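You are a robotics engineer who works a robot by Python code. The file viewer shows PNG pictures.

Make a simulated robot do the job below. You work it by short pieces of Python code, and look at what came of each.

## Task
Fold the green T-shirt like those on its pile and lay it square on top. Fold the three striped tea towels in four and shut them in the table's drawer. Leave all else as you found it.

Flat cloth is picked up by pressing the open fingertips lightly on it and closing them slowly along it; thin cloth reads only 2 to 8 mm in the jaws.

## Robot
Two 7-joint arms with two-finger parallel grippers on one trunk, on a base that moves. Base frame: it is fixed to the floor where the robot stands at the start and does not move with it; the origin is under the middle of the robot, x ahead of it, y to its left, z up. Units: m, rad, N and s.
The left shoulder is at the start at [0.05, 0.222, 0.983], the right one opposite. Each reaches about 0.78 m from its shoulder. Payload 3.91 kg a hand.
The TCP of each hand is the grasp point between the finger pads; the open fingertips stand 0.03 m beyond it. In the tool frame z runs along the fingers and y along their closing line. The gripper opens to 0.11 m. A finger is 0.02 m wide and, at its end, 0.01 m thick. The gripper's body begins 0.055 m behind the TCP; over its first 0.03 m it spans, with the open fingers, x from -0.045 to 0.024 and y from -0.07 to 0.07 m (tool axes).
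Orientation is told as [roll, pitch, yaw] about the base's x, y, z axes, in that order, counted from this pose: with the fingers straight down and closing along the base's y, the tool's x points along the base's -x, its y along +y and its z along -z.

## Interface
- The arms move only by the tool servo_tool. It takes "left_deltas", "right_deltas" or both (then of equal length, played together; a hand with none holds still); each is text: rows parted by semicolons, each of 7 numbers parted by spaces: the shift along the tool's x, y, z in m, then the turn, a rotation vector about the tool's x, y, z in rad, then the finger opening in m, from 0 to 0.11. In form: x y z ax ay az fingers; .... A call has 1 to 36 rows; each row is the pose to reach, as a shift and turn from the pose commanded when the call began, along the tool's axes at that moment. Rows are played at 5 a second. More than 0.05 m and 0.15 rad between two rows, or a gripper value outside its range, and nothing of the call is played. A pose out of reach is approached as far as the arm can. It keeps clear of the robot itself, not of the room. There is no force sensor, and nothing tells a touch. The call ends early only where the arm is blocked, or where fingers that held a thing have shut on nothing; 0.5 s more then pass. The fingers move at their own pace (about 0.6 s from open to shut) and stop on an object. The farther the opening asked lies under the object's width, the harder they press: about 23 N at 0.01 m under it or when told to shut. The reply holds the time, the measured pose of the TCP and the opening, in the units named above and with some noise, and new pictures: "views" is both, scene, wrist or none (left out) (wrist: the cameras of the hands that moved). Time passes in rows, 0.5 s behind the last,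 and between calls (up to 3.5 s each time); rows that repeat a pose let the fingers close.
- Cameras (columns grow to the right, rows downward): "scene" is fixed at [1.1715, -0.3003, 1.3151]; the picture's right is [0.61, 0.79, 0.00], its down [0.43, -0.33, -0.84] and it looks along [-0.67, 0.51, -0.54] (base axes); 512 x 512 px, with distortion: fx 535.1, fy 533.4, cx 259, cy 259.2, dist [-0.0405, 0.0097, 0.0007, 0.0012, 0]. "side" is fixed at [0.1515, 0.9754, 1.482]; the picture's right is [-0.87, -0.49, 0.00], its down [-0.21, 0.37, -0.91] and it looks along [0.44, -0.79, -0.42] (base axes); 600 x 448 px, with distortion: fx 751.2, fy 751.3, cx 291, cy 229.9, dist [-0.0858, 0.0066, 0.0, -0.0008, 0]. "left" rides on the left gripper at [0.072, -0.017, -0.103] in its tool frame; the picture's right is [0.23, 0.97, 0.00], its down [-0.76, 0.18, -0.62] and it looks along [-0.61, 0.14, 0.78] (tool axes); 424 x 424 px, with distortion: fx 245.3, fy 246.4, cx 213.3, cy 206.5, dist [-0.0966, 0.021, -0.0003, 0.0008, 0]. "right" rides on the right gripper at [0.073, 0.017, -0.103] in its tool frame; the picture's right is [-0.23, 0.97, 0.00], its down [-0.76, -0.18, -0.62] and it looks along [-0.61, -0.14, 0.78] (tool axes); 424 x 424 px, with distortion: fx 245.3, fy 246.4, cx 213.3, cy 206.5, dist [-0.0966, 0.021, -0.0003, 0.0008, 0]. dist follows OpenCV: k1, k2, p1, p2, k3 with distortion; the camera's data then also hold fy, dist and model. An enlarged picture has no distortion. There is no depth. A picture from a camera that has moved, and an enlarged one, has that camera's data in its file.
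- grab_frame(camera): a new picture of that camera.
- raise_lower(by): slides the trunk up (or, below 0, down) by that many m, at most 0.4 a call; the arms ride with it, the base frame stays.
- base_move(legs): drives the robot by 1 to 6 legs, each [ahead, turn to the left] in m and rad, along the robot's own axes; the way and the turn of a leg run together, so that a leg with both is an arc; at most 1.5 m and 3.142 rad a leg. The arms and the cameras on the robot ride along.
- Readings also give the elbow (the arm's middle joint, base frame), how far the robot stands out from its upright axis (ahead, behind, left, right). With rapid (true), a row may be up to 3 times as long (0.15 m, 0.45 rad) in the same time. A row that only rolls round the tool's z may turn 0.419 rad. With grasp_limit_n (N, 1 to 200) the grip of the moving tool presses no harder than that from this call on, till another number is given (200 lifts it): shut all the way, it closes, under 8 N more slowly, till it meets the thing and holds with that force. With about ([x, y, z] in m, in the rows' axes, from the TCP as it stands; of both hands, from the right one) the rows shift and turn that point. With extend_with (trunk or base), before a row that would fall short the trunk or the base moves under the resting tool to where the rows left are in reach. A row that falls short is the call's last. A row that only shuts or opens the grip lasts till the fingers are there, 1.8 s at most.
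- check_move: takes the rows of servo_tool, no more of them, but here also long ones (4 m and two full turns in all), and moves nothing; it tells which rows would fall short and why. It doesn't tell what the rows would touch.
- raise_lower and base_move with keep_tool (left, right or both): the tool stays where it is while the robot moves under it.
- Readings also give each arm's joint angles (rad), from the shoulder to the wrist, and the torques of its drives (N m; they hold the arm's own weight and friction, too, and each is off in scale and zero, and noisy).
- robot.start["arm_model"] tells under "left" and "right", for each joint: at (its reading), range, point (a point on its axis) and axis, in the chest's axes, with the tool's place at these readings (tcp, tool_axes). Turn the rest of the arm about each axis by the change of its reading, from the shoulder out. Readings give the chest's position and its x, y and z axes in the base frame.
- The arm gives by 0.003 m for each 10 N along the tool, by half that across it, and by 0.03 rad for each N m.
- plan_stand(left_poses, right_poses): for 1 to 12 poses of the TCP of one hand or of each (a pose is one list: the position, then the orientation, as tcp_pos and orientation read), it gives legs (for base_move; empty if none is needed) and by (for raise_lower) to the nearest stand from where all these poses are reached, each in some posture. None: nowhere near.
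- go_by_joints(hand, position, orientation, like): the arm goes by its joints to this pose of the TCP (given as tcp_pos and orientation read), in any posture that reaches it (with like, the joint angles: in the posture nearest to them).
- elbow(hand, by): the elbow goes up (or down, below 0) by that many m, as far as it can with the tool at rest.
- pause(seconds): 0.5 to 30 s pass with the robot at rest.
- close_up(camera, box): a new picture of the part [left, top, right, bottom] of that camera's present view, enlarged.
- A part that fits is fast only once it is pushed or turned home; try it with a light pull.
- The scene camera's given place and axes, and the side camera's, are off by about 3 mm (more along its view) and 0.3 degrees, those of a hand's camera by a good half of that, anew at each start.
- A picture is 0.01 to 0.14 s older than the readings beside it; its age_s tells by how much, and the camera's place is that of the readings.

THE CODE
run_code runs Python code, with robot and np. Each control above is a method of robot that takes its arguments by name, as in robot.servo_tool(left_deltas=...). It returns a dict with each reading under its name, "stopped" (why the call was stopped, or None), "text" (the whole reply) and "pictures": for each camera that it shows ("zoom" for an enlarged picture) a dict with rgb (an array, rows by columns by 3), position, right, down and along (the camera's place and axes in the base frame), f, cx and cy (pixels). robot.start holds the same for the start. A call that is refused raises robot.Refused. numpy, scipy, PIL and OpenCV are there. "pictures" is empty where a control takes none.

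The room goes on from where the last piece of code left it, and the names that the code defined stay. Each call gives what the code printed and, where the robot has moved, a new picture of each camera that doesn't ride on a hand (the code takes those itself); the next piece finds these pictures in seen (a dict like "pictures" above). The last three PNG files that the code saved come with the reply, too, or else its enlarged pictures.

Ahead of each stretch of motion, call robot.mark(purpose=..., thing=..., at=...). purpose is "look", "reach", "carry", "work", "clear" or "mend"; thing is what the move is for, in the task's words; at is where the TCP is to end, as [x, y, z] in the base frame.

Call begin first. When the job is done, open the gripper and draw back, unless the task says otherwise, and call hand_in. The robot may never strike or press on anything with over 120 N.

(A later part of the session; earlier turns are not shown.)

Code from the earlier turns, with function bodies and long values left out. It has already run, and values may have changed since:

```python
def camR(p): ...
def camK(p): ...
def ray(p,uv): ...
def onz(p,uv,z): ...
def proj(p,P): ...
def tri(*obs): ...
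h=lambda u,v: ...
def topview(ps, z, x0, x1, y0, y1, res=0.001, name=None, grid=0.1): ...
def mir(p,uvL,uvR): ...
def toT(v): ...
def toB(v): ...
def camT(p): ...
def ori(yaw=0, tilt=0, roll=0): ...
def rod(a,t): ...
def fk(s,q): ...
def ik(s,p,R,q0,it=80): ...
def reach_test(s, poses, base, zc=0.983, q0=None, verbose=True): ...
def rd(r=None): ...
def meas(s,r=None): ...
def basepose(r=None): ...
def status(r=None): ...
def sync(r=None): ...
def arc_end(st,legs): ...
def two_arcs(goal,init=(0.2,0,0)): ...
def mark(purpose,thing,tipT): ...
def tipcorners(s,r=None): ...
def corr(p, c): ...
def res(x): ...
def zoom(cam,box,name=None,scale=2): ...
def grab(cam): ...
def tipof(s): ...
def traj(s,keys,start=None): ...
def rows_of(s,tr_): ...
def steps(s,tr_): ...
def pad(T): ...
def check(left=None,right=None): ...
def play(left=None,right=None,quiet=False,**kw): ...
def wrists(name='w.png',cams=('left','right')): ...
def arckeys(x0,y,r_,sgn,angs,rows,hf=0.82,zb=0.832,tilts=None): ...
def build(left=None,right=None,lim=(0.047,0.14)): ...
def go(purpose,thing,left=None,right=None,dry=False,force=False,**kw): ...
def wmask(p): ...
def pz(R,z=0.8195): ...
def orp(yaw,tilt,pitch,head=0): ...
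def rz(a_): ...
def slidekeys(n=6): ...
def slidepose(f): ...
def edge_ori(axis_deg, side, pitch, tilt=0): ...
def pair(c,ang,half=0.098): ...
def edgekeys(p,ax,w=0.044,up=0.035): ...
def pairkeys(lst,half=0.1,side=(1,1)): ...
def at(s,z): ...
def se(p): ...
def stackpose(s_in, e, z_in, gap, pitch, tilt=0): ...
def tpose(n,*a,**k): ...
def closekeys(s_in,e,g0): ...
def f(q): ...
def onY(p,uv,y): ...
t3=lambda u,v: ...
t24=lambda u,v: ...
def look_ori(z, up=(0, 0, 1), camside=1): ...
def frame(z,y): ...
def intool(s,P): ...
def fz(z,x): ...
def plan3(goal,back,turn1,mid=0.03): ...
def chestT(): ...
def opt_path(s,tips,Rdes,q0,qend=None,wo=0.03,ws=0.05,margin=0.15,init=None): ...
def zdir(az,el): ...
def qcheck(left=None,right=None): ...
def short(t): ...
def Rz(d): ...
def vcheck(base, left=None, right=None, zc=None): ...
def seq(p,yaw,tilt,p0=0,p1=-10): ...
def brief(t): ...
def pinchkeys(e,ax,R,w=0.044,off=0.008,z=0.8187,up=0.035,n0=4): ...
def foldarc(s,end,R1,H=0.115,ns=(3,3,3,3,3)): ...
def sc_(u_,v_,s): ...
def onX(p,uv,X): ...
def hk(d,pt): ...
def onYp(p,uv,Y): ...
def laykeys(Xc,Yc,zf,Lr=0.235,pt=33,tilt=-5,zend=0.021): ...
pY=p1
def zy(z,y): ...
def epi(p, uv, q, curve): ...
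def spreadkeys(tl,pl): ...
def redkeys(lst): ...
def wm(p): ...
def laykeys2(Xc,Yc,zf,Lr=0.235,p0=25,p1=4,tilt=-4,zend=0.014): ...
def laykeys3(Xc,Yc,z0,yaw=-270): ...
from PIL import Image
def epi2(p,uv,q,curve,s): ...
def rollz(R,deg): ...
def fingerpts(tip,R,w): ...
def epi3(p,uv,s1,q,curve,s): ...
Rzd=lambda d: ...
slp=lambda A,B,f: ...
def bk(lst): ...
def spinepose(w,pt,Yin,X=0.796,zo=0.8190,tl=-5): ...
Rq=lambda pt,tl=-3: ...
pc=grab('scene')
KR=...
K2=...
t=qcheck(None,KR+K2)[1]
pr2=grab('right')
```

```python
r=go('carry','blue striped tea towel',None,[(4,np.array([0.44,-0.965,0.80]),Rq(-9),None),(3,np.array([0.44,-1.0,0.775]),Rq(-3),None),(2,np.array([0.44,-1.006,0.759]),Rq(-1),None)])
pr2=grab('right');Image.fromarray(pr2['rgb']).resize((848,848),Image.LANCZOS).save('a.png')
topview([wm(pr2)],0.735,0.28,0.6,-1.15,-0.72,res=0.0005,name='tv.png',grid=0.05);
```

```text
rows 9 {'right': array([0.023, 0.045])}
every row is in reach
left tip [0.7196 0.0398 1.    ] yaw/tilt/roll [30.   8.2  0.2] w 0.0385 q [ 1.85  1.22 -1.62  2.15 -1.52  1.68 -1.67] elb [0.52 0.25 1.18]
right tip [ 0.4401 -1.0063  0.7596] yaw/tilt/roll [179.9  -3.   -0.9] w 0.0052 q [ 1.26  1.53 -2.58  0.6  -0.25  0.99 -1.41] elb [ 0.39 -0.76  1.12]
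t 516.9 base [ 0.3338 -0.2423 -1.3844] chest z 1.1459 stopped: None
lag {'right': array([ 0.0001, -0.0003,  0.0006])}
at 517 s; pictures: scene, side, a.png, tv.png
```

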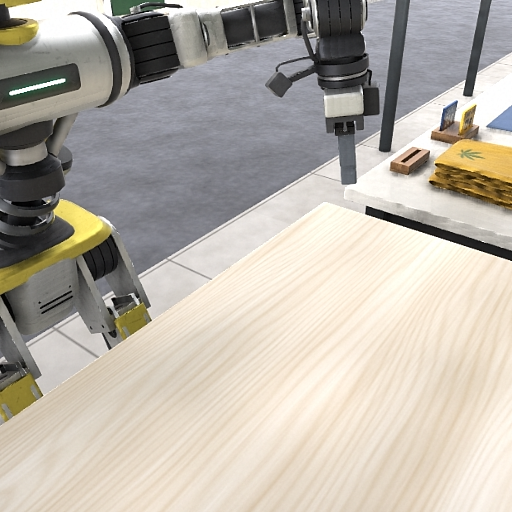

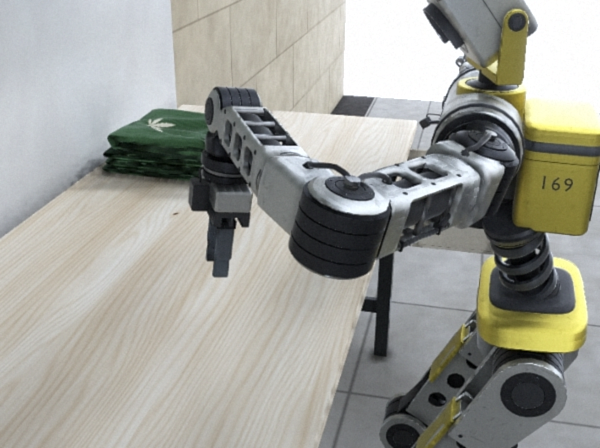

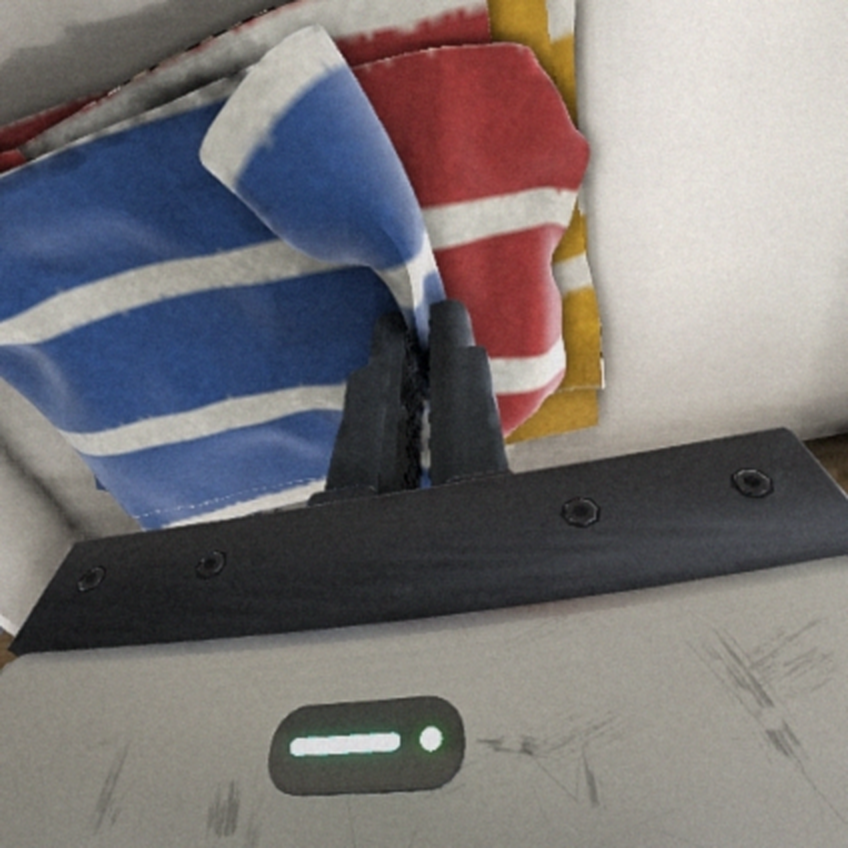

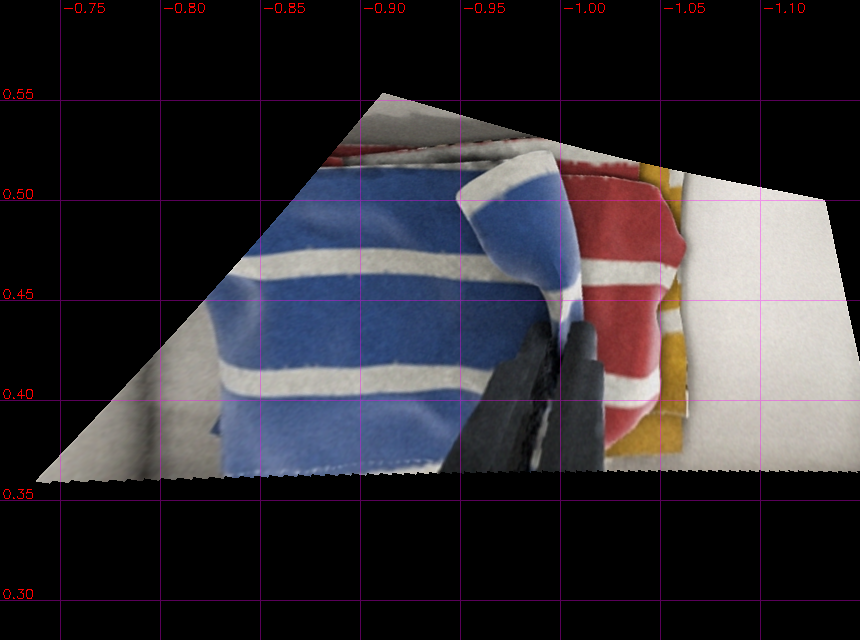

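```python
KR=[(1,np.array([0.44,-1.0,0.759]),Rq(0),0.018),(2,np.array([0.44,-0.990,0.757]),Rq(2),0.034),(2,np.array([0.44,-1.005,0.7545]),Rq(6),None),(6,np.array([0.44,-1.078,0.750]),Rq(19),None)]
K2=[(3,np.array([0.44,-1.08,0.805]),Rq(19),None),(6,np.array([0.42,-0.95,0.90]),Rq(6,-3),0.03)]
print(qcheck(None,KR+K2))
r=go('work','blue striped tea towel',None,KR)
if r: r=go('clear','blue striped tea towel',None,K2)
pr2=grab('right');Image.fromarray(pr2['rgb']).resize((848,848),Image.LANCZOS).save('a.png')
topview([wm(pr2)],0.735,0.28,0.6,-1.15,-0.72,res=0.0005,name='tv.png',grid=0.05);
```

```text
(20, 'every row is in reach')
rows 11 {'right': array([0.015, 0.044])}
every row is in reach
left tip [0.7197 0.0397 0.9999] yaw/tilt/roll [30.   8.2  0.2] w 0.0385 q [ 1.85  1.22 -1.62  2.15 -1.52  1.69 -1.67] elb [0.52 0.25 1.18]
right tip [ 0.4413 -1.0787  0.7503] yaw/tilt/roll [-178.8   -3.    18.9] w 0.0343 q [ 0.79  1.46 -2.2   0.52 -0.18  0.64 -1.44] elb [ 0.4  -0.76  1.1 ]
t 519.8 base [ 0.3338 -0.2423 -1.3844] chest z 1.1454 stopped: None
lag {'right': array([ 0.0012, -0.0007,  0.0003])}
rows 9 {'right': array([0.037, 0.046])}
every row is in reach
left tip [0.7196 0.0397 1.    ] yaw/tilt/roll [30.   8.2  0.2] w 0.0385 q [ 1.83  1.22 -1.6   2.15 -1.52  1.69 -1.67] elb [0.52 0.25 1.18]
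right tip [ 0.4203 -0.9506  0.9005] yaw/tilt/roll [-179.5   -2.9    6.1] w 0.0312 q [ 0.8   2.18 -1.54  1.46 -1.04  0.93 -0.88] elb [ 0.26 -0.72  1.25]
t 522.0 base [ 0.3338 -0.2423 -1.3844] chest z 1.1466 stopped: None
lag {'right': array([ 0.0003, -0.0005,  0.0005])}
at 522 s; pictures: scene, side, a.png, tv.png
```

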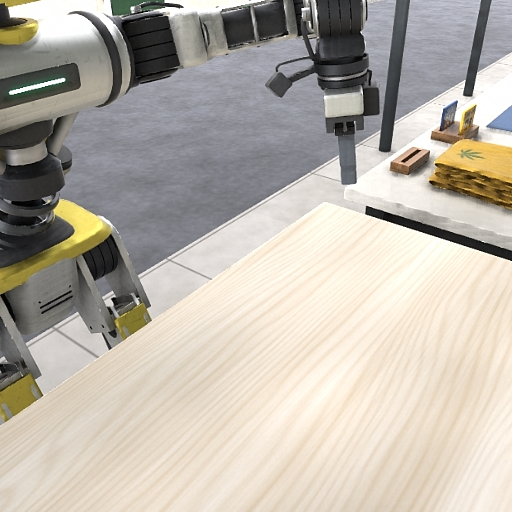

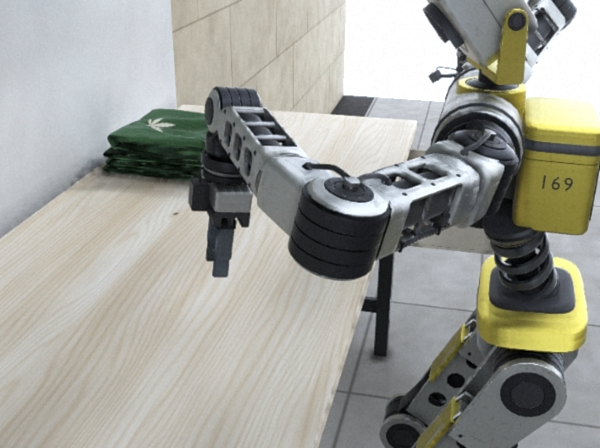

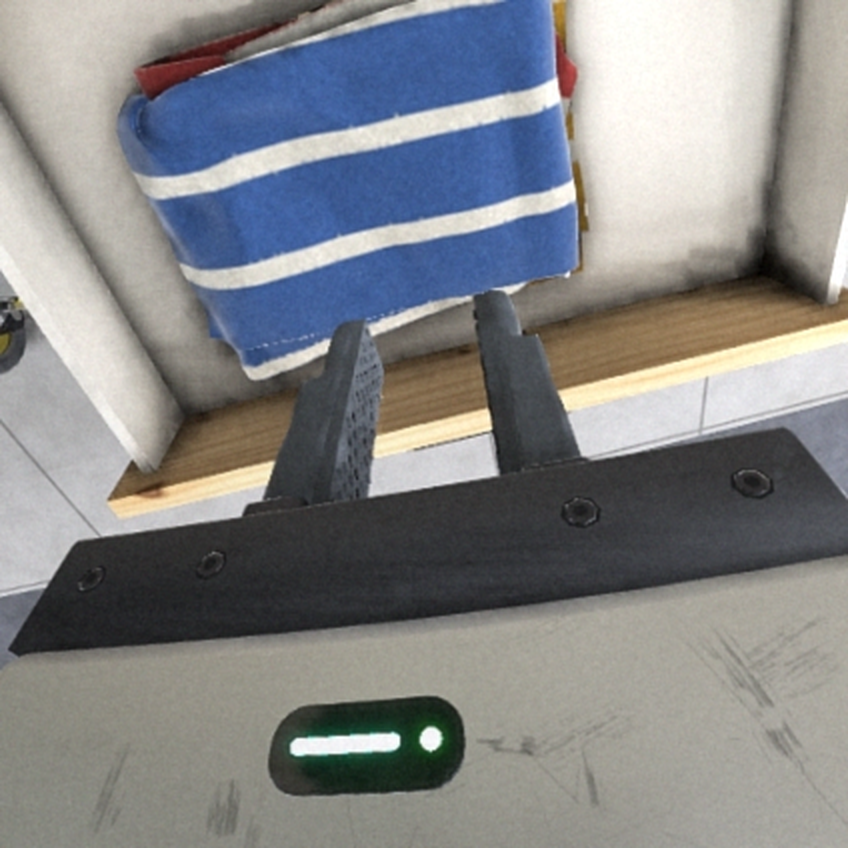

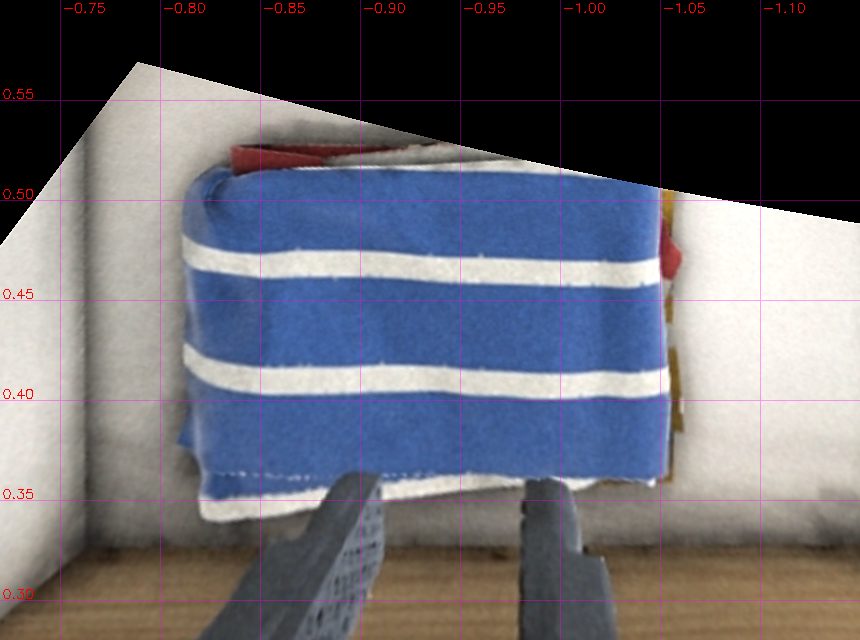

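```python
pE=wm(grab('right'))
zE=zoom('right',[45,10,165,200],'zr.png',2)
for z in (0.71,0.72,0.73,0.74): print(z,np.round(onz(pE,h(137,70),z),4),np.round(onz(pE,h(150,98),z),4),np.round(onz(pE,h(210,335),z),4),np.round(onz(pE,h(250,380),z),4))
print(pE['position'])
```

```text
0.71 [ 0.5296 -0.8278  0.71  ] [ 0.5151 -0.8282  0.71  ] [ 0.3706 -0.7974  0.71  ] [ 0.3286 -0.8095  0.71  ]
0.72 [ 0.5282 -0.8316  0.72  ] [ 0.5142 -0.832   0.72  ] [ 0.3741 -0.8021  0.72  ] [ 0.3334 -0.8139  0.72  ]
0.73 [ 0.5268 -0.8354  0.73  ] [ 0.5133 -0.8358  0.73  ] [ 0.3776 -0.8068  0.73  ] [ 0.3382 -0.8183  0.73  ]
0.74 [ 0.5255 -0.8392  0.74  ] [ 0.5124 -0.8396  0.74  ] [ 0.3811 -0.8115  0.74  ] [ 0.3429 -0.8226  0.74  ]
[ 0.4851 -0.9522  1.0374]
at 522 s; pictures: zr.png
```

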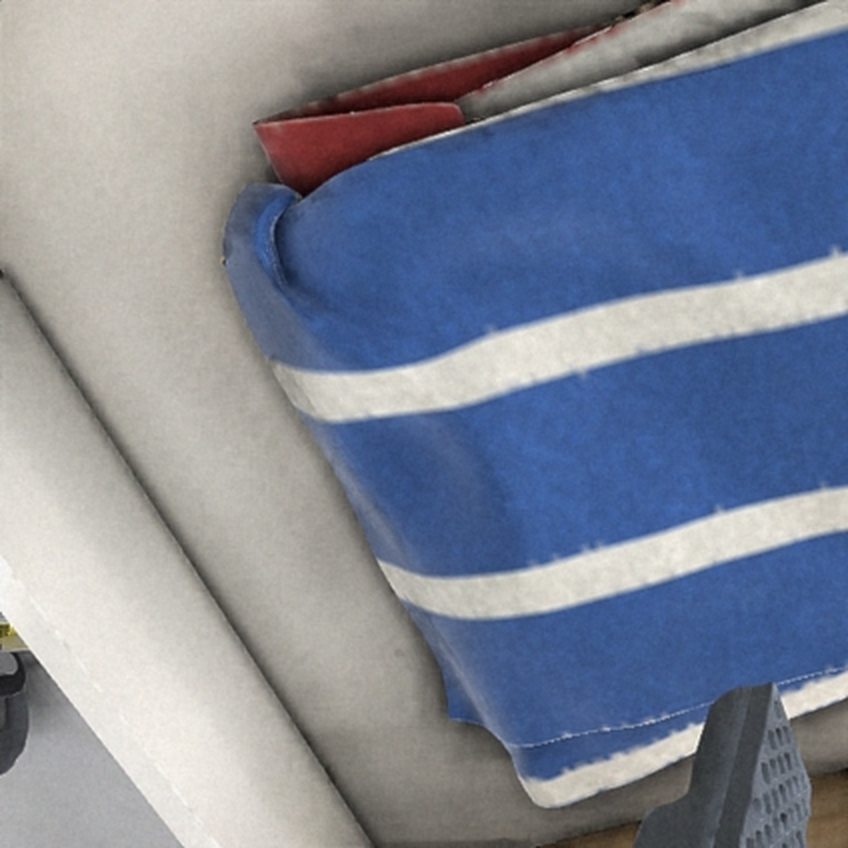

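```python
KR=[(7,np.array([0.43,-0.86,0.88]),ori(-135,10),None),(7,np.array([0.44,-0.79,0.815]),ori(-90,27),0.05)]
r=go('look','striped tea towels in the drawer',None,KR)
pF=wm(grab('right'));Image.fromarray(pF['rgb']).resize((848,848),Image.LANCZOS).save('a.png')
u1=proj(pF,np.array([0.50,-0.82,0.72]));u2=proj(pF,np.array([0.38,-0.82,0.72]));print(u1,u2)
def zbox(u,s): 
    x0=int(np.clip(u[0]-s/2,0,424-s));y0=int(np.clip(u[1]-s/2,0,424-s));return [x0,y0,x0+s,y0+s]
zF1=zoom('right',zbox(u1,150),'z1.png',2);zF2=zoom('right',zbox(u2,150),'z2.png',2)
```

```text
rows 14 {'right': array([0.02 , 0.139])}
every row is in reach
left tip [0.7196 0.0398 1.    ] yaw/tilt/roll [30.   8.2  0.2] w 0.0385 q [ 1.83  1.22 -1.6   2.15 -1.52  1.69 -1.67] elb [0.52 0.25 1.18]
right tip [ 0.4405 -0.7906  0.8155] yaw/tilt/roll [-89.7  26.9  -0. ] w 0.0502 q [ 0.59  2.11 -1.65  2.32 -2.55  0.85 -0.74] elb [ 0.29 -0.73  1.26]
t 525.2 base [ 0.3338 -0.2423 -1.3844] chest z 1.1463 stopped: None
lag {'right': array([ 0.0004, -0.0006,  0.0005])}
[275.4637  81.4883] [146.5642 112.4419]
at 525 s; pictures: scene, side, a.png, z1.png, z2.png
```

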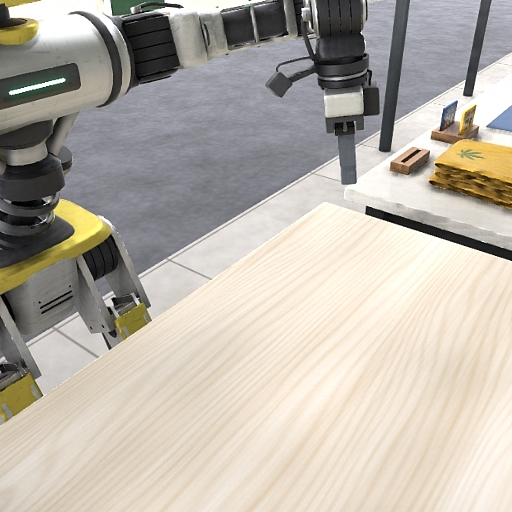

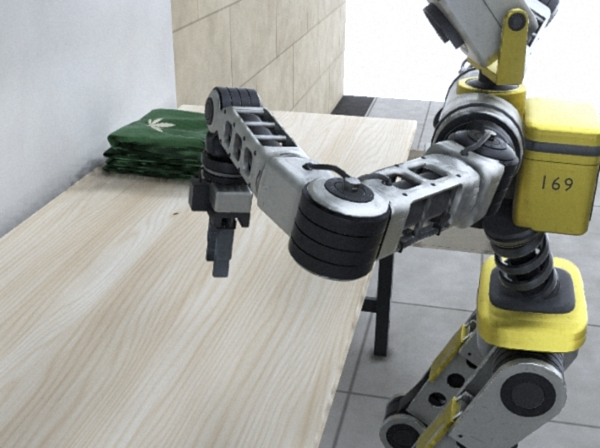

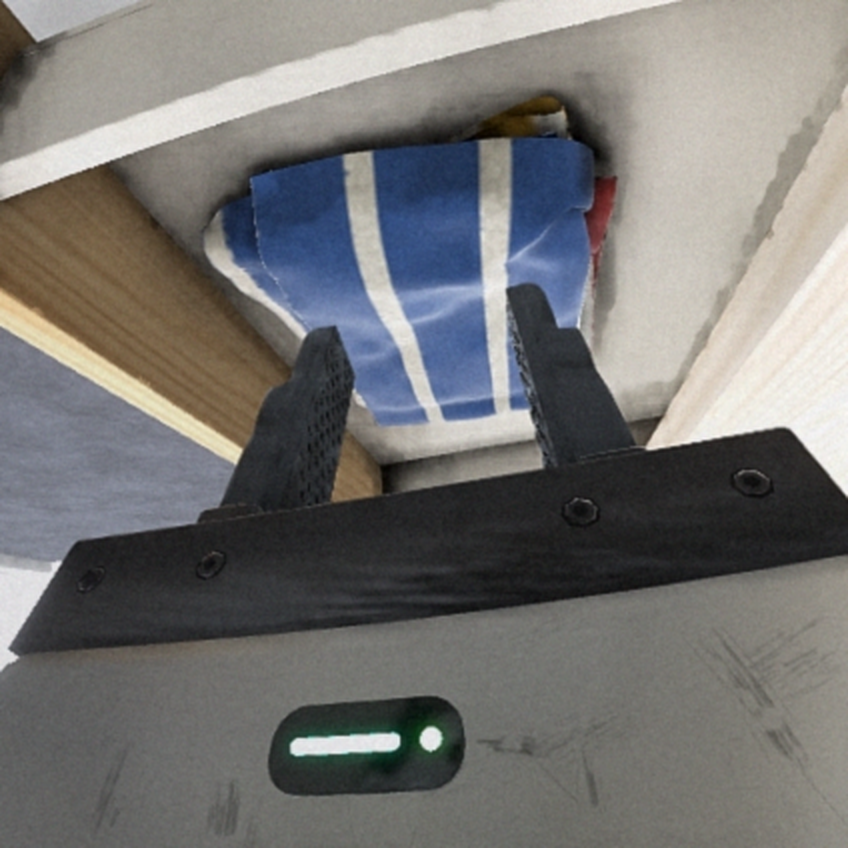

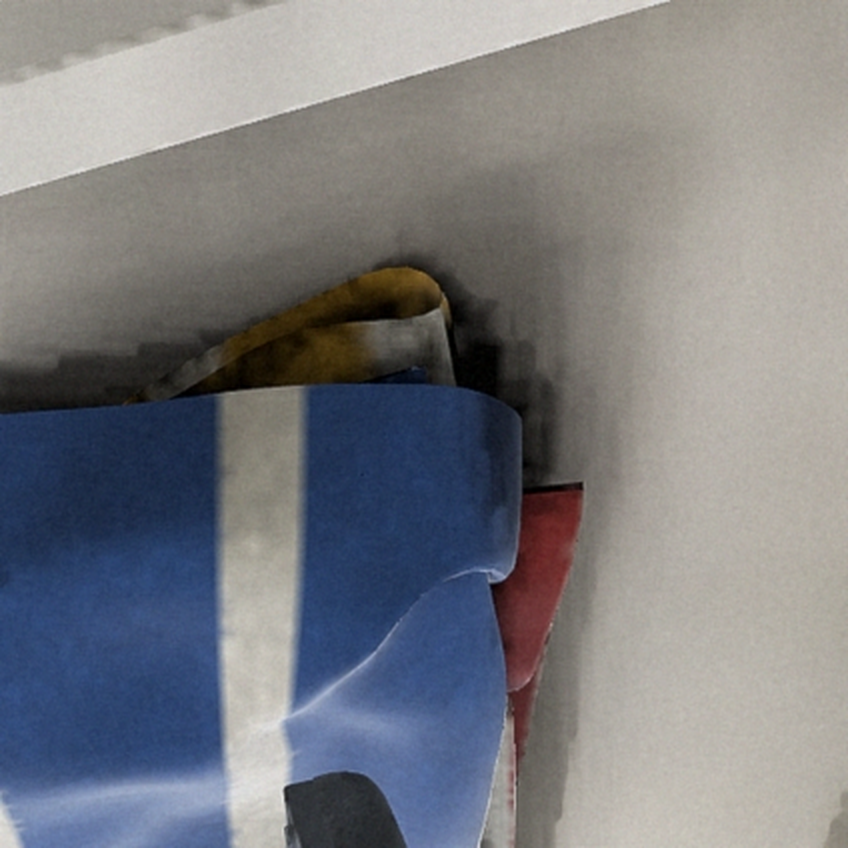

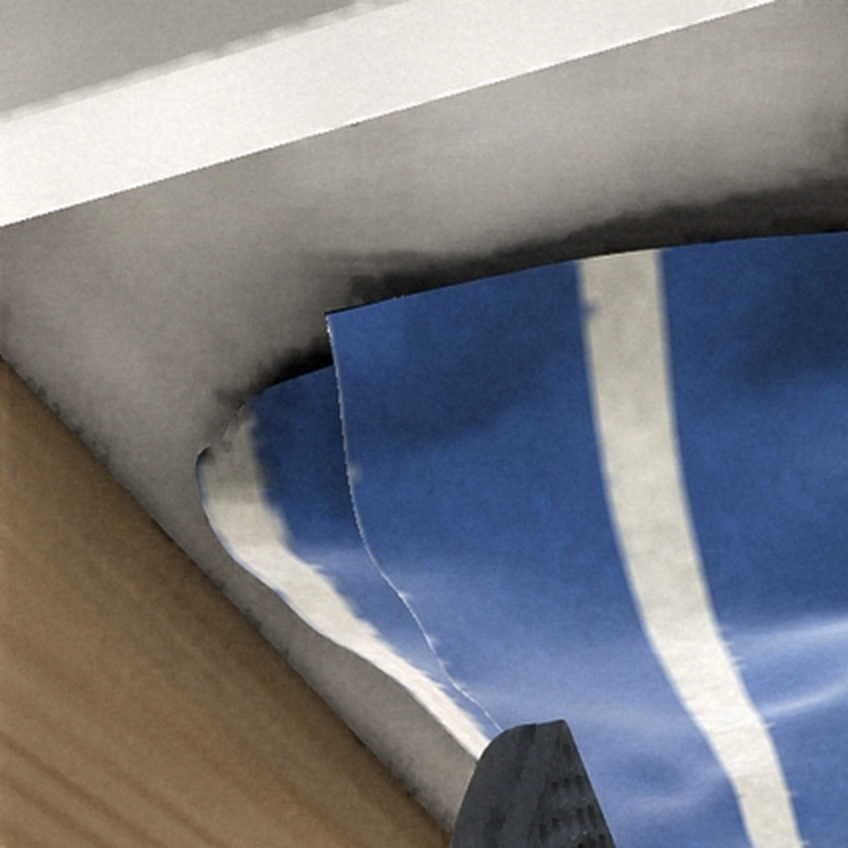

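```python
s_rear=[(480,139),(478,200),(484,280),(486,340),(494,415)]   # in pF: rear stripe, edge towards the drawer front
s_front=[(374,150),(378,220),(390,275),(416,335),(430,385),(443,421)] # in pF: front stripe, edge towards the rear
for uv in [(150,197),(165,199),(195,193),(230,184),(280,170),(340,153),(420,137),(490,121),(555,103)]: print('rear',uv,epi(pE,uv,pF,s_rear))
for uv in [(180,265),(200,269),(230,268),(280,256),(330,243),(400,223),(480,206),(570,181)]: print('front',uv,epi(pE,uv,pF,s_front))
print('red fold corner',tri((zE,h(253,122)),(zF1,h(582,487))),'red flap end',tri((zE,h(458,104)),(zF1,h(525,685))))
print('blue corner',tri((zE,h(450,718)),(zF2,h(328,315))),'white',tri((zE,h(535,803)),(zF2,h(203,505))))
print('yellow',onz(zF1,h(400,267),0.706),onz(zF1,h(440,310),0.71),onz(zF1,h(130,403),0.705))
```

```text
rear (150, 197) (array([ 0.4674, -0.8112,  0.729 ]), [0.0, 0.0])
rear (165, 199) (array([ 0.4647, -0.8234,  0.7389]), [0.0, 0.0])
rear (195, 193) (array([ 0.4633, -0.8427,  0.7433]), [0.0, 0.0])
rear (230, 184) (array([ 0.4623, -0.8631,  0.743 ]), [0.0, 0.0])
rear (280, 170) (array([ 0.4613, -0.8905,  0.7351]), [0.0, 0.0])
rear (340, 153) (array([ 0.4603, -0.9245,  0.7237]), [0.0, 0.0])
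rear (420, 137) (array([ 0.4577, -0.9711,  0.7273]), [0.0, 0.0])
rear (490, 121) (array([ 0.4565, -1.0123,  0.7243]), [0.0, 0.0])
rear (555, 103) (array([ 0.4562, -1.0565,  0.7063]), [0.0, 0.0])
front (180, 265) (array([ 0.4245, -0.8058,  0.7211]), [0.0, 0.0])
front (200, 269) (array([ 0.4208, -0.8215,  0.7318]), [0.0, 0.0])
front (230, 268) (array([ 0.428 , -0.8587,  0.7838]), [0.0, 0.0])
front (280, 256) (array([ 0.4256, -0.8842,  0.7785]), [0.0, 0.0])
front (330, 243) (array([ 0.4223, -0.9094,  0.7661]), [0.0, 0.0])
front (400, 223) (array([ 0.4155, -0.9483,  0.7337]), [0.0, 0.0])
front (480, 206) (array([ 0.4108, -0.9989,  0.7217]), [0.0, 0.0])
front (570, 181) (array([ 0.3951, -1.082 ,  0.6456]), [0.0, 0.0])
red fold corner (array([ 0.5288, -0.8315,  0.7246]), [0.0001, 0.0001]) red flap end (array([ 0.5233, -0.8794,  0.7239]), [0.0018, 0.0018])
blue corner (array([ 0.3695, -0.7969,  0.7102]), [0.0004, 0.0004]) white (array([ 0.3362, -0.8158,  0.7235]), [0.0003, 0.0003])
yellow [ 0.501  -0.7979  0.706 ] [ 0.5066 -0.8037  0.71  ] [ 0.4562 -0.8095  0.705 ]
at 525 s; pictures: none, as the robot has not moved
```

```python
a=topview([pY],0.708,0.30,0.58,-1.12,-0.76,res=0.0005,grid=0.05);b_=topview([pF],0.708,0.30,0.58,-1.12,-0.76,res=0.0005,grid=0.05)
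Image.fromarray(np.hstack([a,b_])).save('tv.png')
zE2=None
Image.fromarray(pY['rgb']).resize((848,848),Image.LANCZOS).save('a.png')
```

```text
at 525 s; pictures: tv.png, a.png
```

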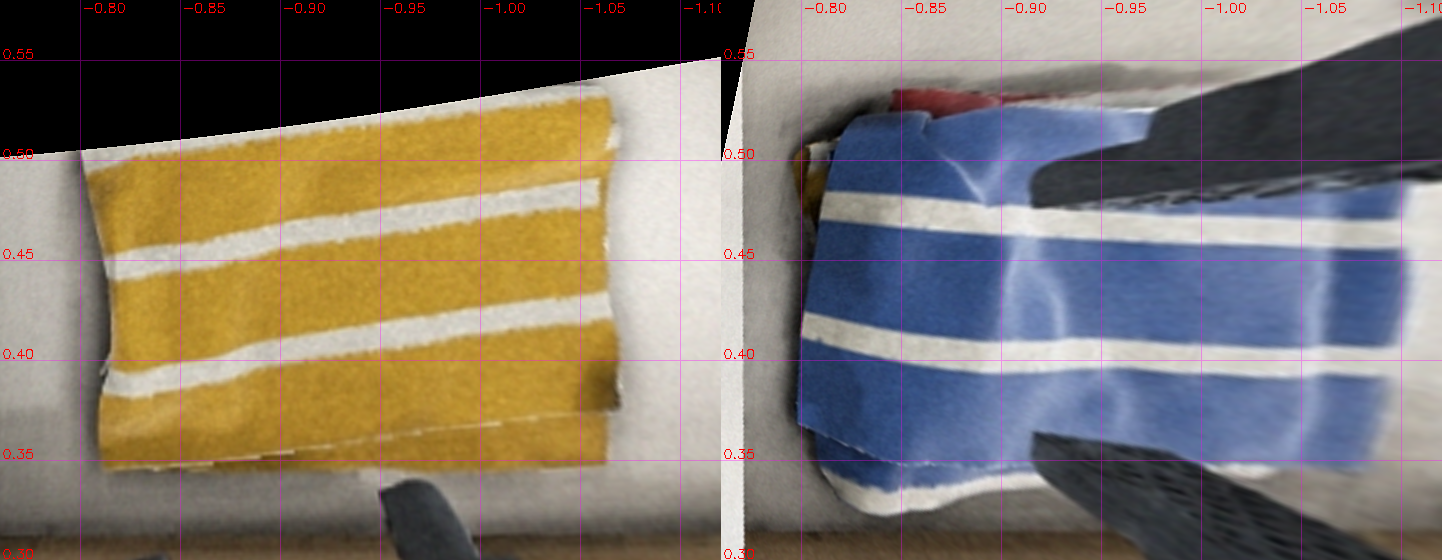

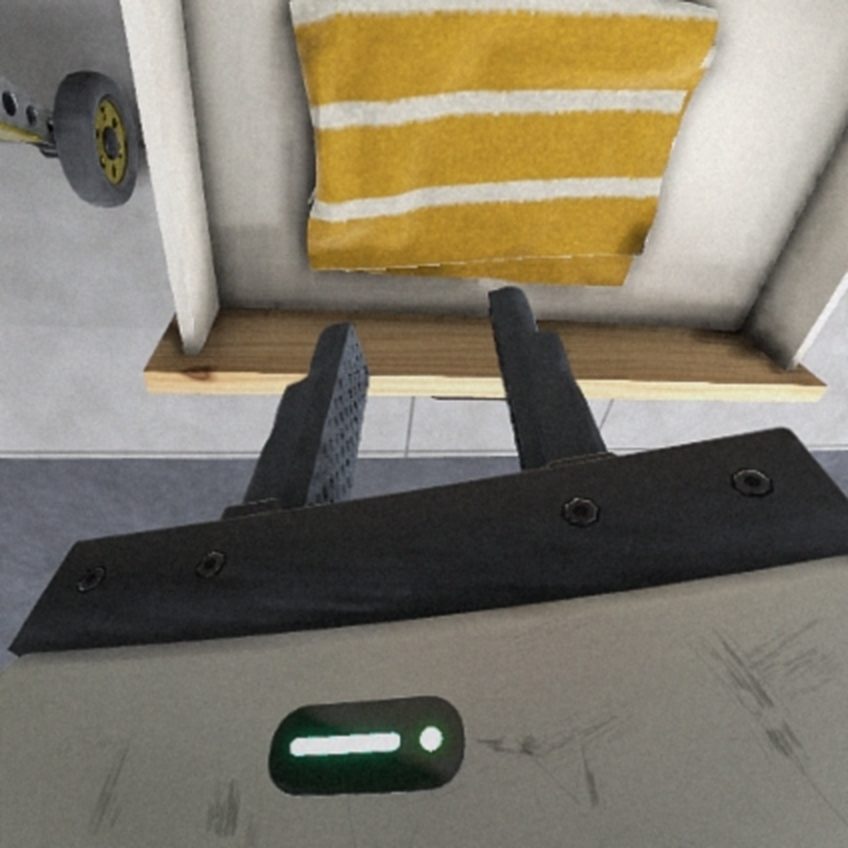

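```python
b=basepose();print(rd()['trunk travel left (down, up)'])
pre=[((0.44,-0.90,0.85),ori(-135,5)),((0.43,-1.0,0.80),Rq(0))]
for zc in [1.10,1.05,1.0,0.96]:
    dz=zc-1.146
    P=[((0.44,-0.90,0.85+dz/2),ori(-135,5)),((0.43,-1.0,0.79),Rq(0))]
    for pt in [0,-6,-12]:
        print(zc,pt,brief(vcheck(b,right=P+[((0.43,-1.035,0.728),Rq(pt))],zc=zc)))
    park=[((0.43,-0.92,0.97),Rq(0)),((0.60,-0.88,1.08),ori(-135,0)),((0.78,-0.86,1.06),orp(-90,10,10)),((0.66,-0.86,0.95),orp(-90,10,30)),((0.555,-0.86,0.835),orp(-90,10,60)),((0.50,-0.86,0.85),orp(-90,10,60))]
    print('  park',brief(vcheck(b,right=P+park,zc=zc)))
    print('  shut',brief(vcheck(b,right=[((0.35,-0.9,0.86),orp(-90,22,14))]+[hk(d,pt) for d,pt in [(0.286,14),(0.22,26),(0.14,36),(0.05,46),(0,52)]],zc=zc)))
```

```text
[-0.388, 0.094]
1.1 0 right hand would fall short: row 3 (row 3: the arm is stretched; short by 0.006 m and 0.0 rad; the last pose is in reach with the trunk moved by -0.05 m)
1.1 -6 right hand would fall short: row 3 (row 3: the arm is stretched; short by 0.029 m and 0.035 rad
1.1 -12 right hand would fall short: row 3 (row 3: the arm is stretched; short by 0.042 m and 0.14 rad
  park right hand would fall short: row 8 (row 8: joint 2, 7 at its end; short by 0.019 m and 0.0 rad
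  shut every row is in reach
1.05 0 every row is in reach
1.05 -6 right hand would fall short: row 3 (row 3: the arm is stretched; short by 0.017 m and 0.017 rad
1.05 -12 right hand would fall short: row 3 (row 3: the arm is stretched; short by 0.033 m and 0.087 rad
  park right hand would fall short: row 8 (row 8: joint 2, 7 at its end; short by 0.019 m and 0.0 rad
  shut every row is in reach
1.0 0 every row is in reach
1.0 -6 right hand would fall short: row 3 (row 3: the arm is stretched; short by 0.011 m and 0.017 rad
1.0 -12 right hand would fall short: row 3 (row 3: the arm is stretched; short by 0.03 m and 0.087 rad
  park right hand would fall short: row 8 (row 8: joint 2, 7 at its end; short by 0.027 m and 0.0 rad
  shut right hand would fall short: row 1..2 (row 1: joint 2 at its end; short by 0.112 m and 0.122 rad
0.96 0 every row is in reach
0.96 -6 right hand would fall short: row 3 (row 3: the arm is stretched; short by 0.011 m and 0.017 rad
0.96 -12 right hand would fall short: row 3 (row 3: the arm is stretched; short by 0.03 m and 0.087 rad
  park right hand would fall short: row 5 (row 5: the arm is stretched; short by 0.05 m and 0.227 rad
  shut right hand would fall short: row 1..2 (row 1: joint 2 at its end; short by 0.154 m and 0.14 rad
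at 525 s; pictures: scene, side
```

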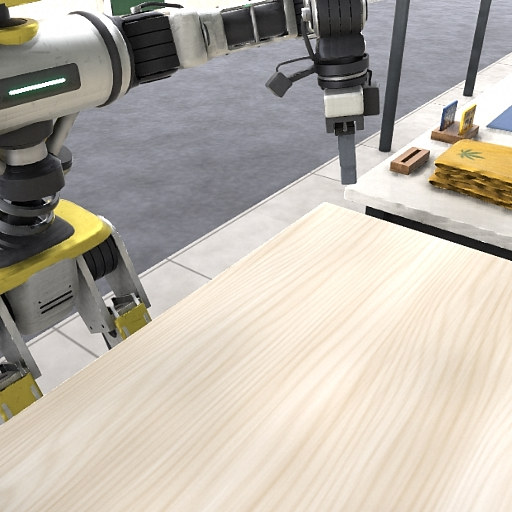

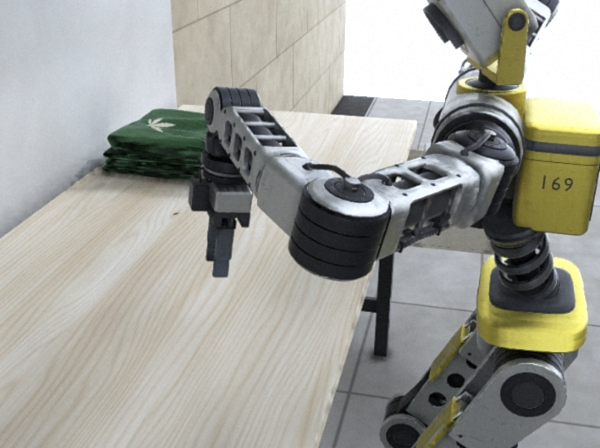

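```python
KR=[(7,np.array([0.435,-0.89,0.865]),ori(-135,10),None),(7,np.array([0.43,-1.015,0.89]),Rq(3),0.05)]
r=go('mend','blue striped tea towel',None,KR)
pG0=wm(grab('right'));zG0=zoom('right',zbox(proj(pG0,np.array([0.43,-1.03,0.735])),170),'z1.png',2)
mark('mend','blue striped tea towel',np.array([0.43,-1.015,0.825]))
r=robot.raise_lower(by=-0.096,keep_tool='left');rd(r);sync();status()
pG=wm(grab('right'));zG=zoom('right',zbox(proj(pG,np.array([0.43,-1.03,0.735])),230),'z2.png',2)
```

```text
rows 14 {'right': array([0.025, 0.139])}
every row is in reach
left tip [0.7197 0.0398 1.    ] yaw/tilt/roll [30.   8.2  0.2] w 0.0385 q [ 1.83  1.22 -1.6   2.15 -1.52  1.69 -1.67] elb [0.52 0.25 1.18]
right tip [ 0.4313 -1.0155  0.8898] yaw/tilt/roll [180.   -3.1   3.1] w 0.0502 q [ 0.76  1.91 -1.51  0.93 -0.88  1.12 -1.13] elb [ 0.32 -0.75  1.2 ]
t 528.3 base [ 0.3338 -0.2423 -1.3844] chest z 1.1462 stopped: None
lag {'right': array([ 0.0012, -0.0005, -0.0002])}
left tip [0.7197 0.0399 1.0008] yaw/tilt/roll [30.   8.2  0.2] w 0.0385 q [ 2.05  1.13 -1.53  2.   -1.32  1.89 -1.7 ] elb [0.53 0.24 1.12]
right tip [ 0.4309 -1.0156  0.7946] yaw/tilt/roll [-180.    -3.     3.1] w 0.0502 q [ 0.78  1.91 -1.51  0.93 -0.9   1.13 -1.13] elb [ 0.31 -0.75  1.11]
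t 530.4 base [ 0.3338 -0.2423 -1.3844] chest z 1.0492 stopped: None
at 530 s; pictures: scene, side, z1.png, z2.png
```

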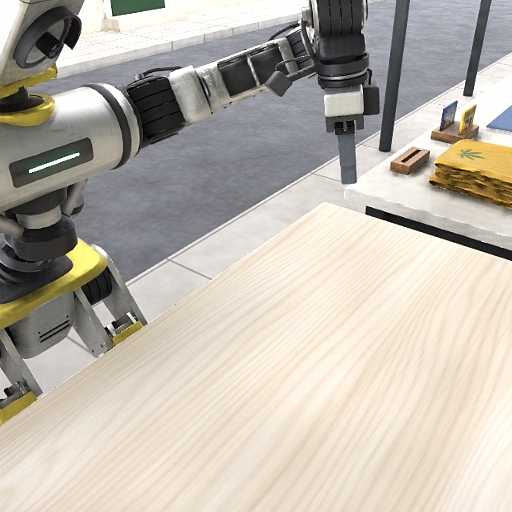

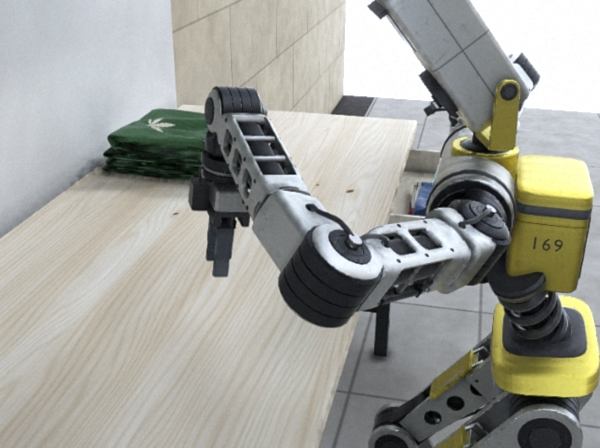

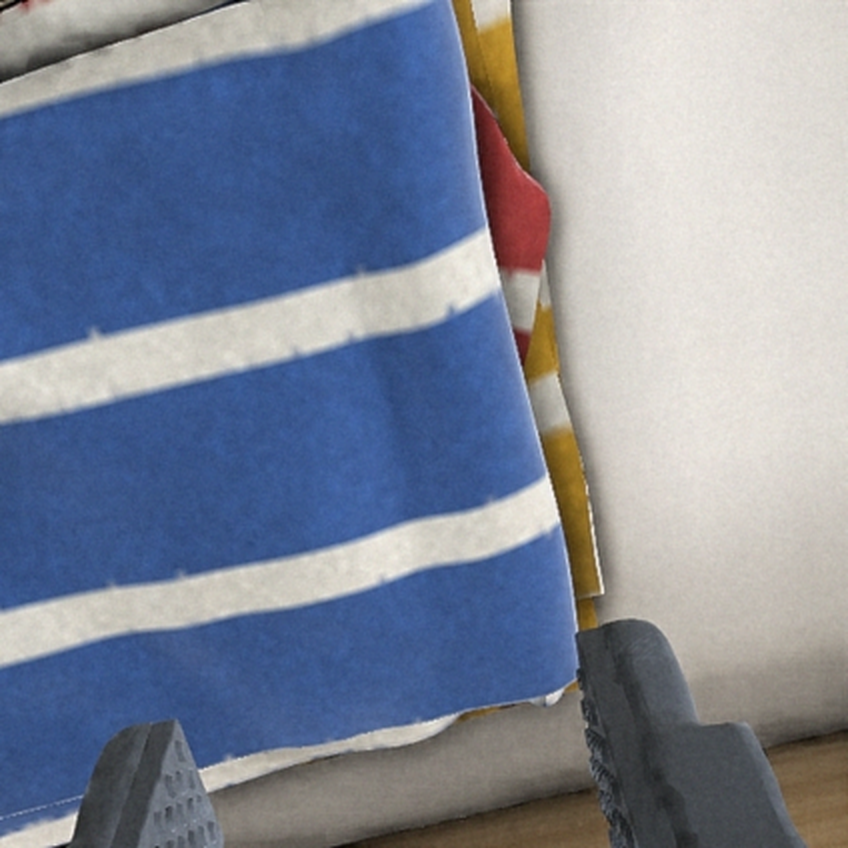

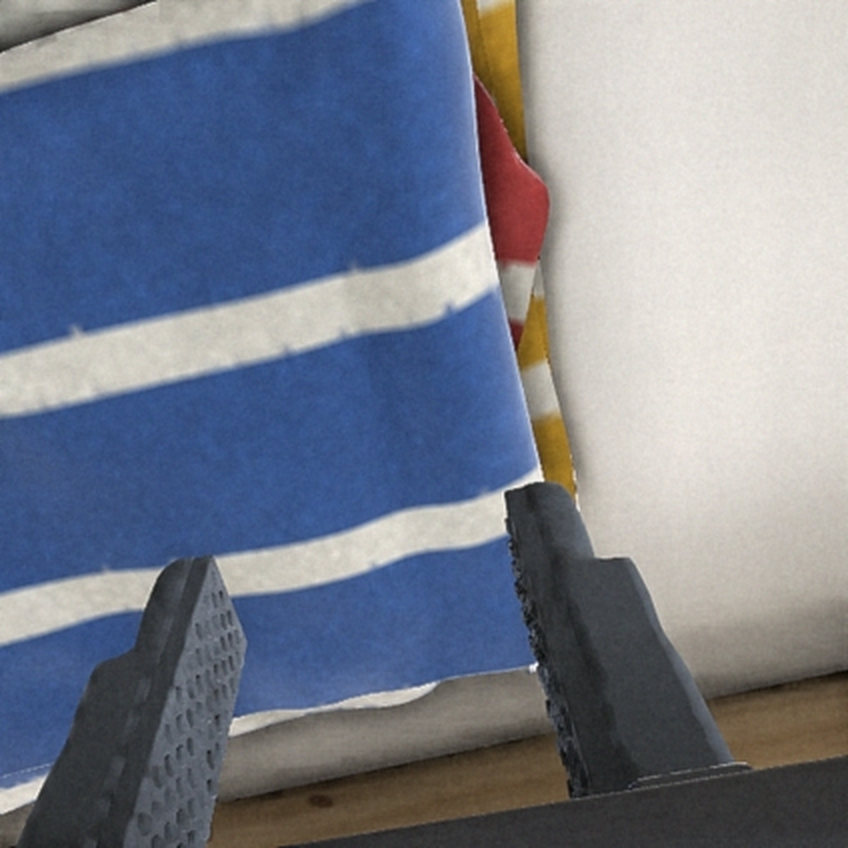

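```python
pairs=[('notch a',(93,331),(76,328)),('notch b',(360,270),(353,263)),('notch c',(451,308),(449,305)),('notch d',(296,352),(286,347)),('notch e',(180,573),(170,561)),('notch f',(112,586),(105,567)),('notch g',(492,500),(485,489)),('spine s1',(485,229),(486,223)),('spine s1b',(499,290),(498,285)),('spine s2',(546,475),(538,467)),('red st',(542,272),(536,265)),('red peak',(550,205),(549,200)),('yellow st',(558,374),(549,360)),('white',(460,715),(440,682))]
for nm,a,b_ in pairs: print(nm,tri((zG0,h(*a)),(zG,h(*b_))))
# spine outline against the earlier picture
print(tri((zG,h(486,223)),(pE,h(556,78))),tri((zG,h(498,285)),(pE,h(561,102))),tri((zG,h(538,467)),(pE,h(574,180))))
```

```text
notch a (array([ 0.4718, -0.9597,  0.7245]), [0.0001, 0.0001])
notch b (array([ 0.4682, -1.0236,  0.712 ]), [0.0001, 0.0001])
notch c (array([ 0.458 , -1.042 ,  0.7327]), [0.0002, 0.0002])
notch d (array([ 0.456 , -1.0043,  0.7214]), [0.0, 0.0])
notch e (array([ 0.4148, -0.9615,  0.73  ]), [0.0002, 0.0002])
notch f (array([ 0.4128, -0.9403,  0.7186]), [0.0003, 0.0003])
notch g (array([ 0.4117, -1.0441,  0.7245]), [0.0003, 0.0003])
spine s1 (array([ 0.4712, -1.0526,  0.7307]), [0.0002, 0.0002])
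spine s1b (array([ 0.4582, -1.0539,  0.7265]), [0.0002, 0.0002])
spine s2 (array([ 0.4147, -1.0581,  0.7258]), [0.0, 0.0])
red st (array([ 0.4567, -1.0668,  0.7054]), [0.0001, 0.0001])
red peak (array([ 0.4707, -1.0695,  0.7147]), [0.0002, 0.0002])
yellow st (array([ 0.4321, -1.0684,  0.6988]), [0.0003, 0.0003])
white (array([ 0.3529, -1.0232,  0.7193]), [0.0009, 0.0009])
(array([ 0.4699, -1.0542,  0.7194]), [0.0, 0.0]) (array([ 0.4576, -1.0546,  0.7233]), [0.0001, 0.0001]) (array([ 0.413 , -1.0589,  0.7221]), [0.0003, 0.0003])
at 530 s; pictures: none, as the robot has not moved
```

```python
Xp=0.431;Yin=-1.014;zt=0.7185;Rp=Rq(0,-2)
tp=lambda w,z=zt:np.array([Xp,Yin-w/2,z])
KR=[(4,tp(0.05,0.745),Rp,0.05),(3,tp(0.05),None,0.05),(1,None,None,None),(5,tp(0.022),None,0.022)]
print(qcheck(None,KR))
r=go('mend','blue striped tea towel',None,KR)
zC=zoom('right',[110,50,330,270],'zb.png',2)
```

```text
(13, 'every row is in reach')
rows 13 {'right': array([0.018, 0.017])}
every row is in reach
left tip [0.7196 0.0399 1.0003] yaw/tilt/roll [30.   8.2  0.2] w 0.0385 q [ 2.05  1.13 -1.53  2.   -1.32  1.89 -1.7 ] elb [0.53 0.24 1.12]
right tip [ 0.431  -1.0242  0.7188] yaw/tilt/roll [-180.    -1.8    0. ] w 0.02 q [ 0.75  1.64 -1.76  0.59 -0.6   1.12 -1.32] elb [ 0.37 -0.76  1.05]
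t 533.2 base [ 0.3338 -0.2423 -1.3844] chest z 1.0493 stopped: None
lag {'right': array([0.0001, 0.0008, 0.0003])}
at 533 s; pictures: scene, side, zb.png
```

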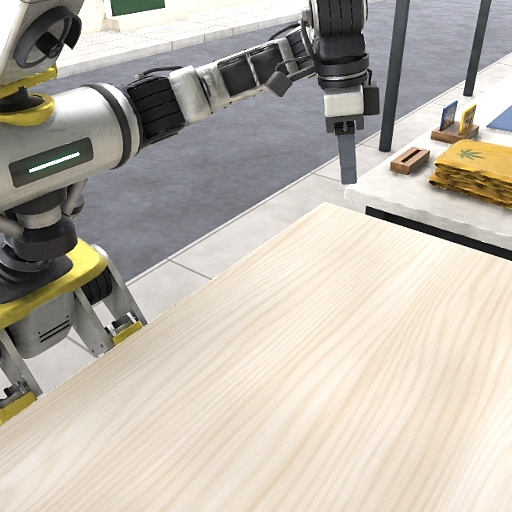

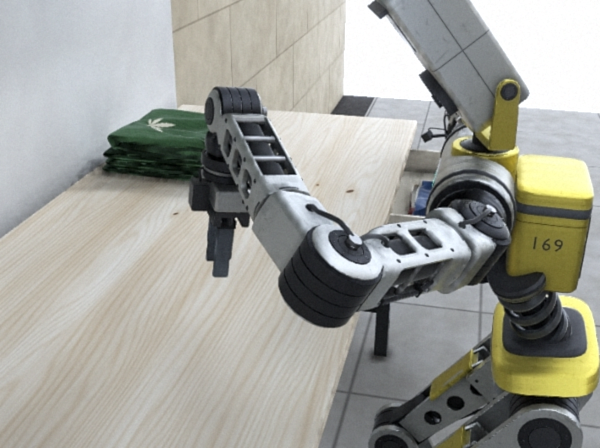

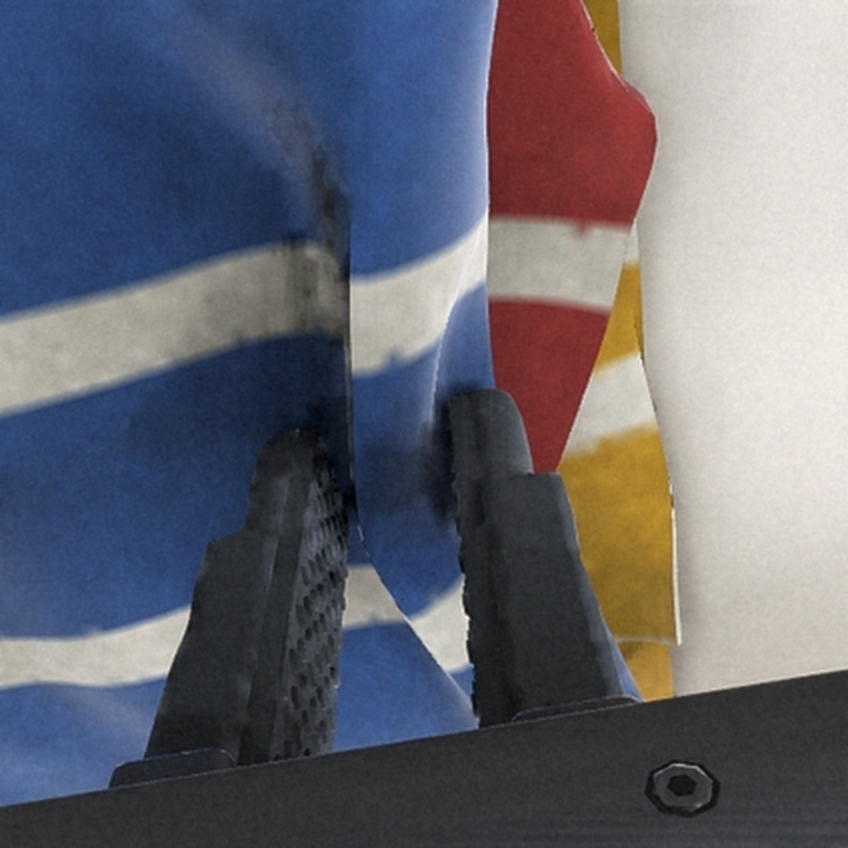

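```python
KR=[(2,tp(0.012),None,0.012),(1,tp(0.007),None,0.0),(1,None,None,0.0),(4,np.array([Xp,-1.012,0.757]),None,None)]
r=go('mend','blue striped tea towel',None,KR)
pH=wm(grab('right'));Image.fromarray(pH['rgb']).resize((848,848),Image.LANCZOS).save('a.png')
zC=zoom('right',[130,30,330,230],'zb.png',2)
```

```text
rows 8 {'right': array([0.013, 0.   ])}
every row is in reach
left tip [0.7196 0.0398 1.0003] yaw/tilt/roll [30.   8.2  0.2] w 0.0385 q [ 2.05  1.13 -1.53  2.   -1.32  1.89 -1.7 ] elb [0.53 0.24 1.12]
right tip [ 0.4304 -1.0118  0.7568] yaw/tilt/roll [-180.    -1.8    0. ] w 0.0049 q [ 0.73  1.8  -1.59  0.82 -0.78  1.12 -1.2 ] elb [ 0.34 -0.76  1.08]
t 535.2 base [ 0.3338 -0.2423 -1.3844] chest z 1.0493 stopped: None
lag {'right': array([-0.0005,  0.0002, -0.0002])}
at 535 s; pictures: scene, side, a.png, zb.png
```

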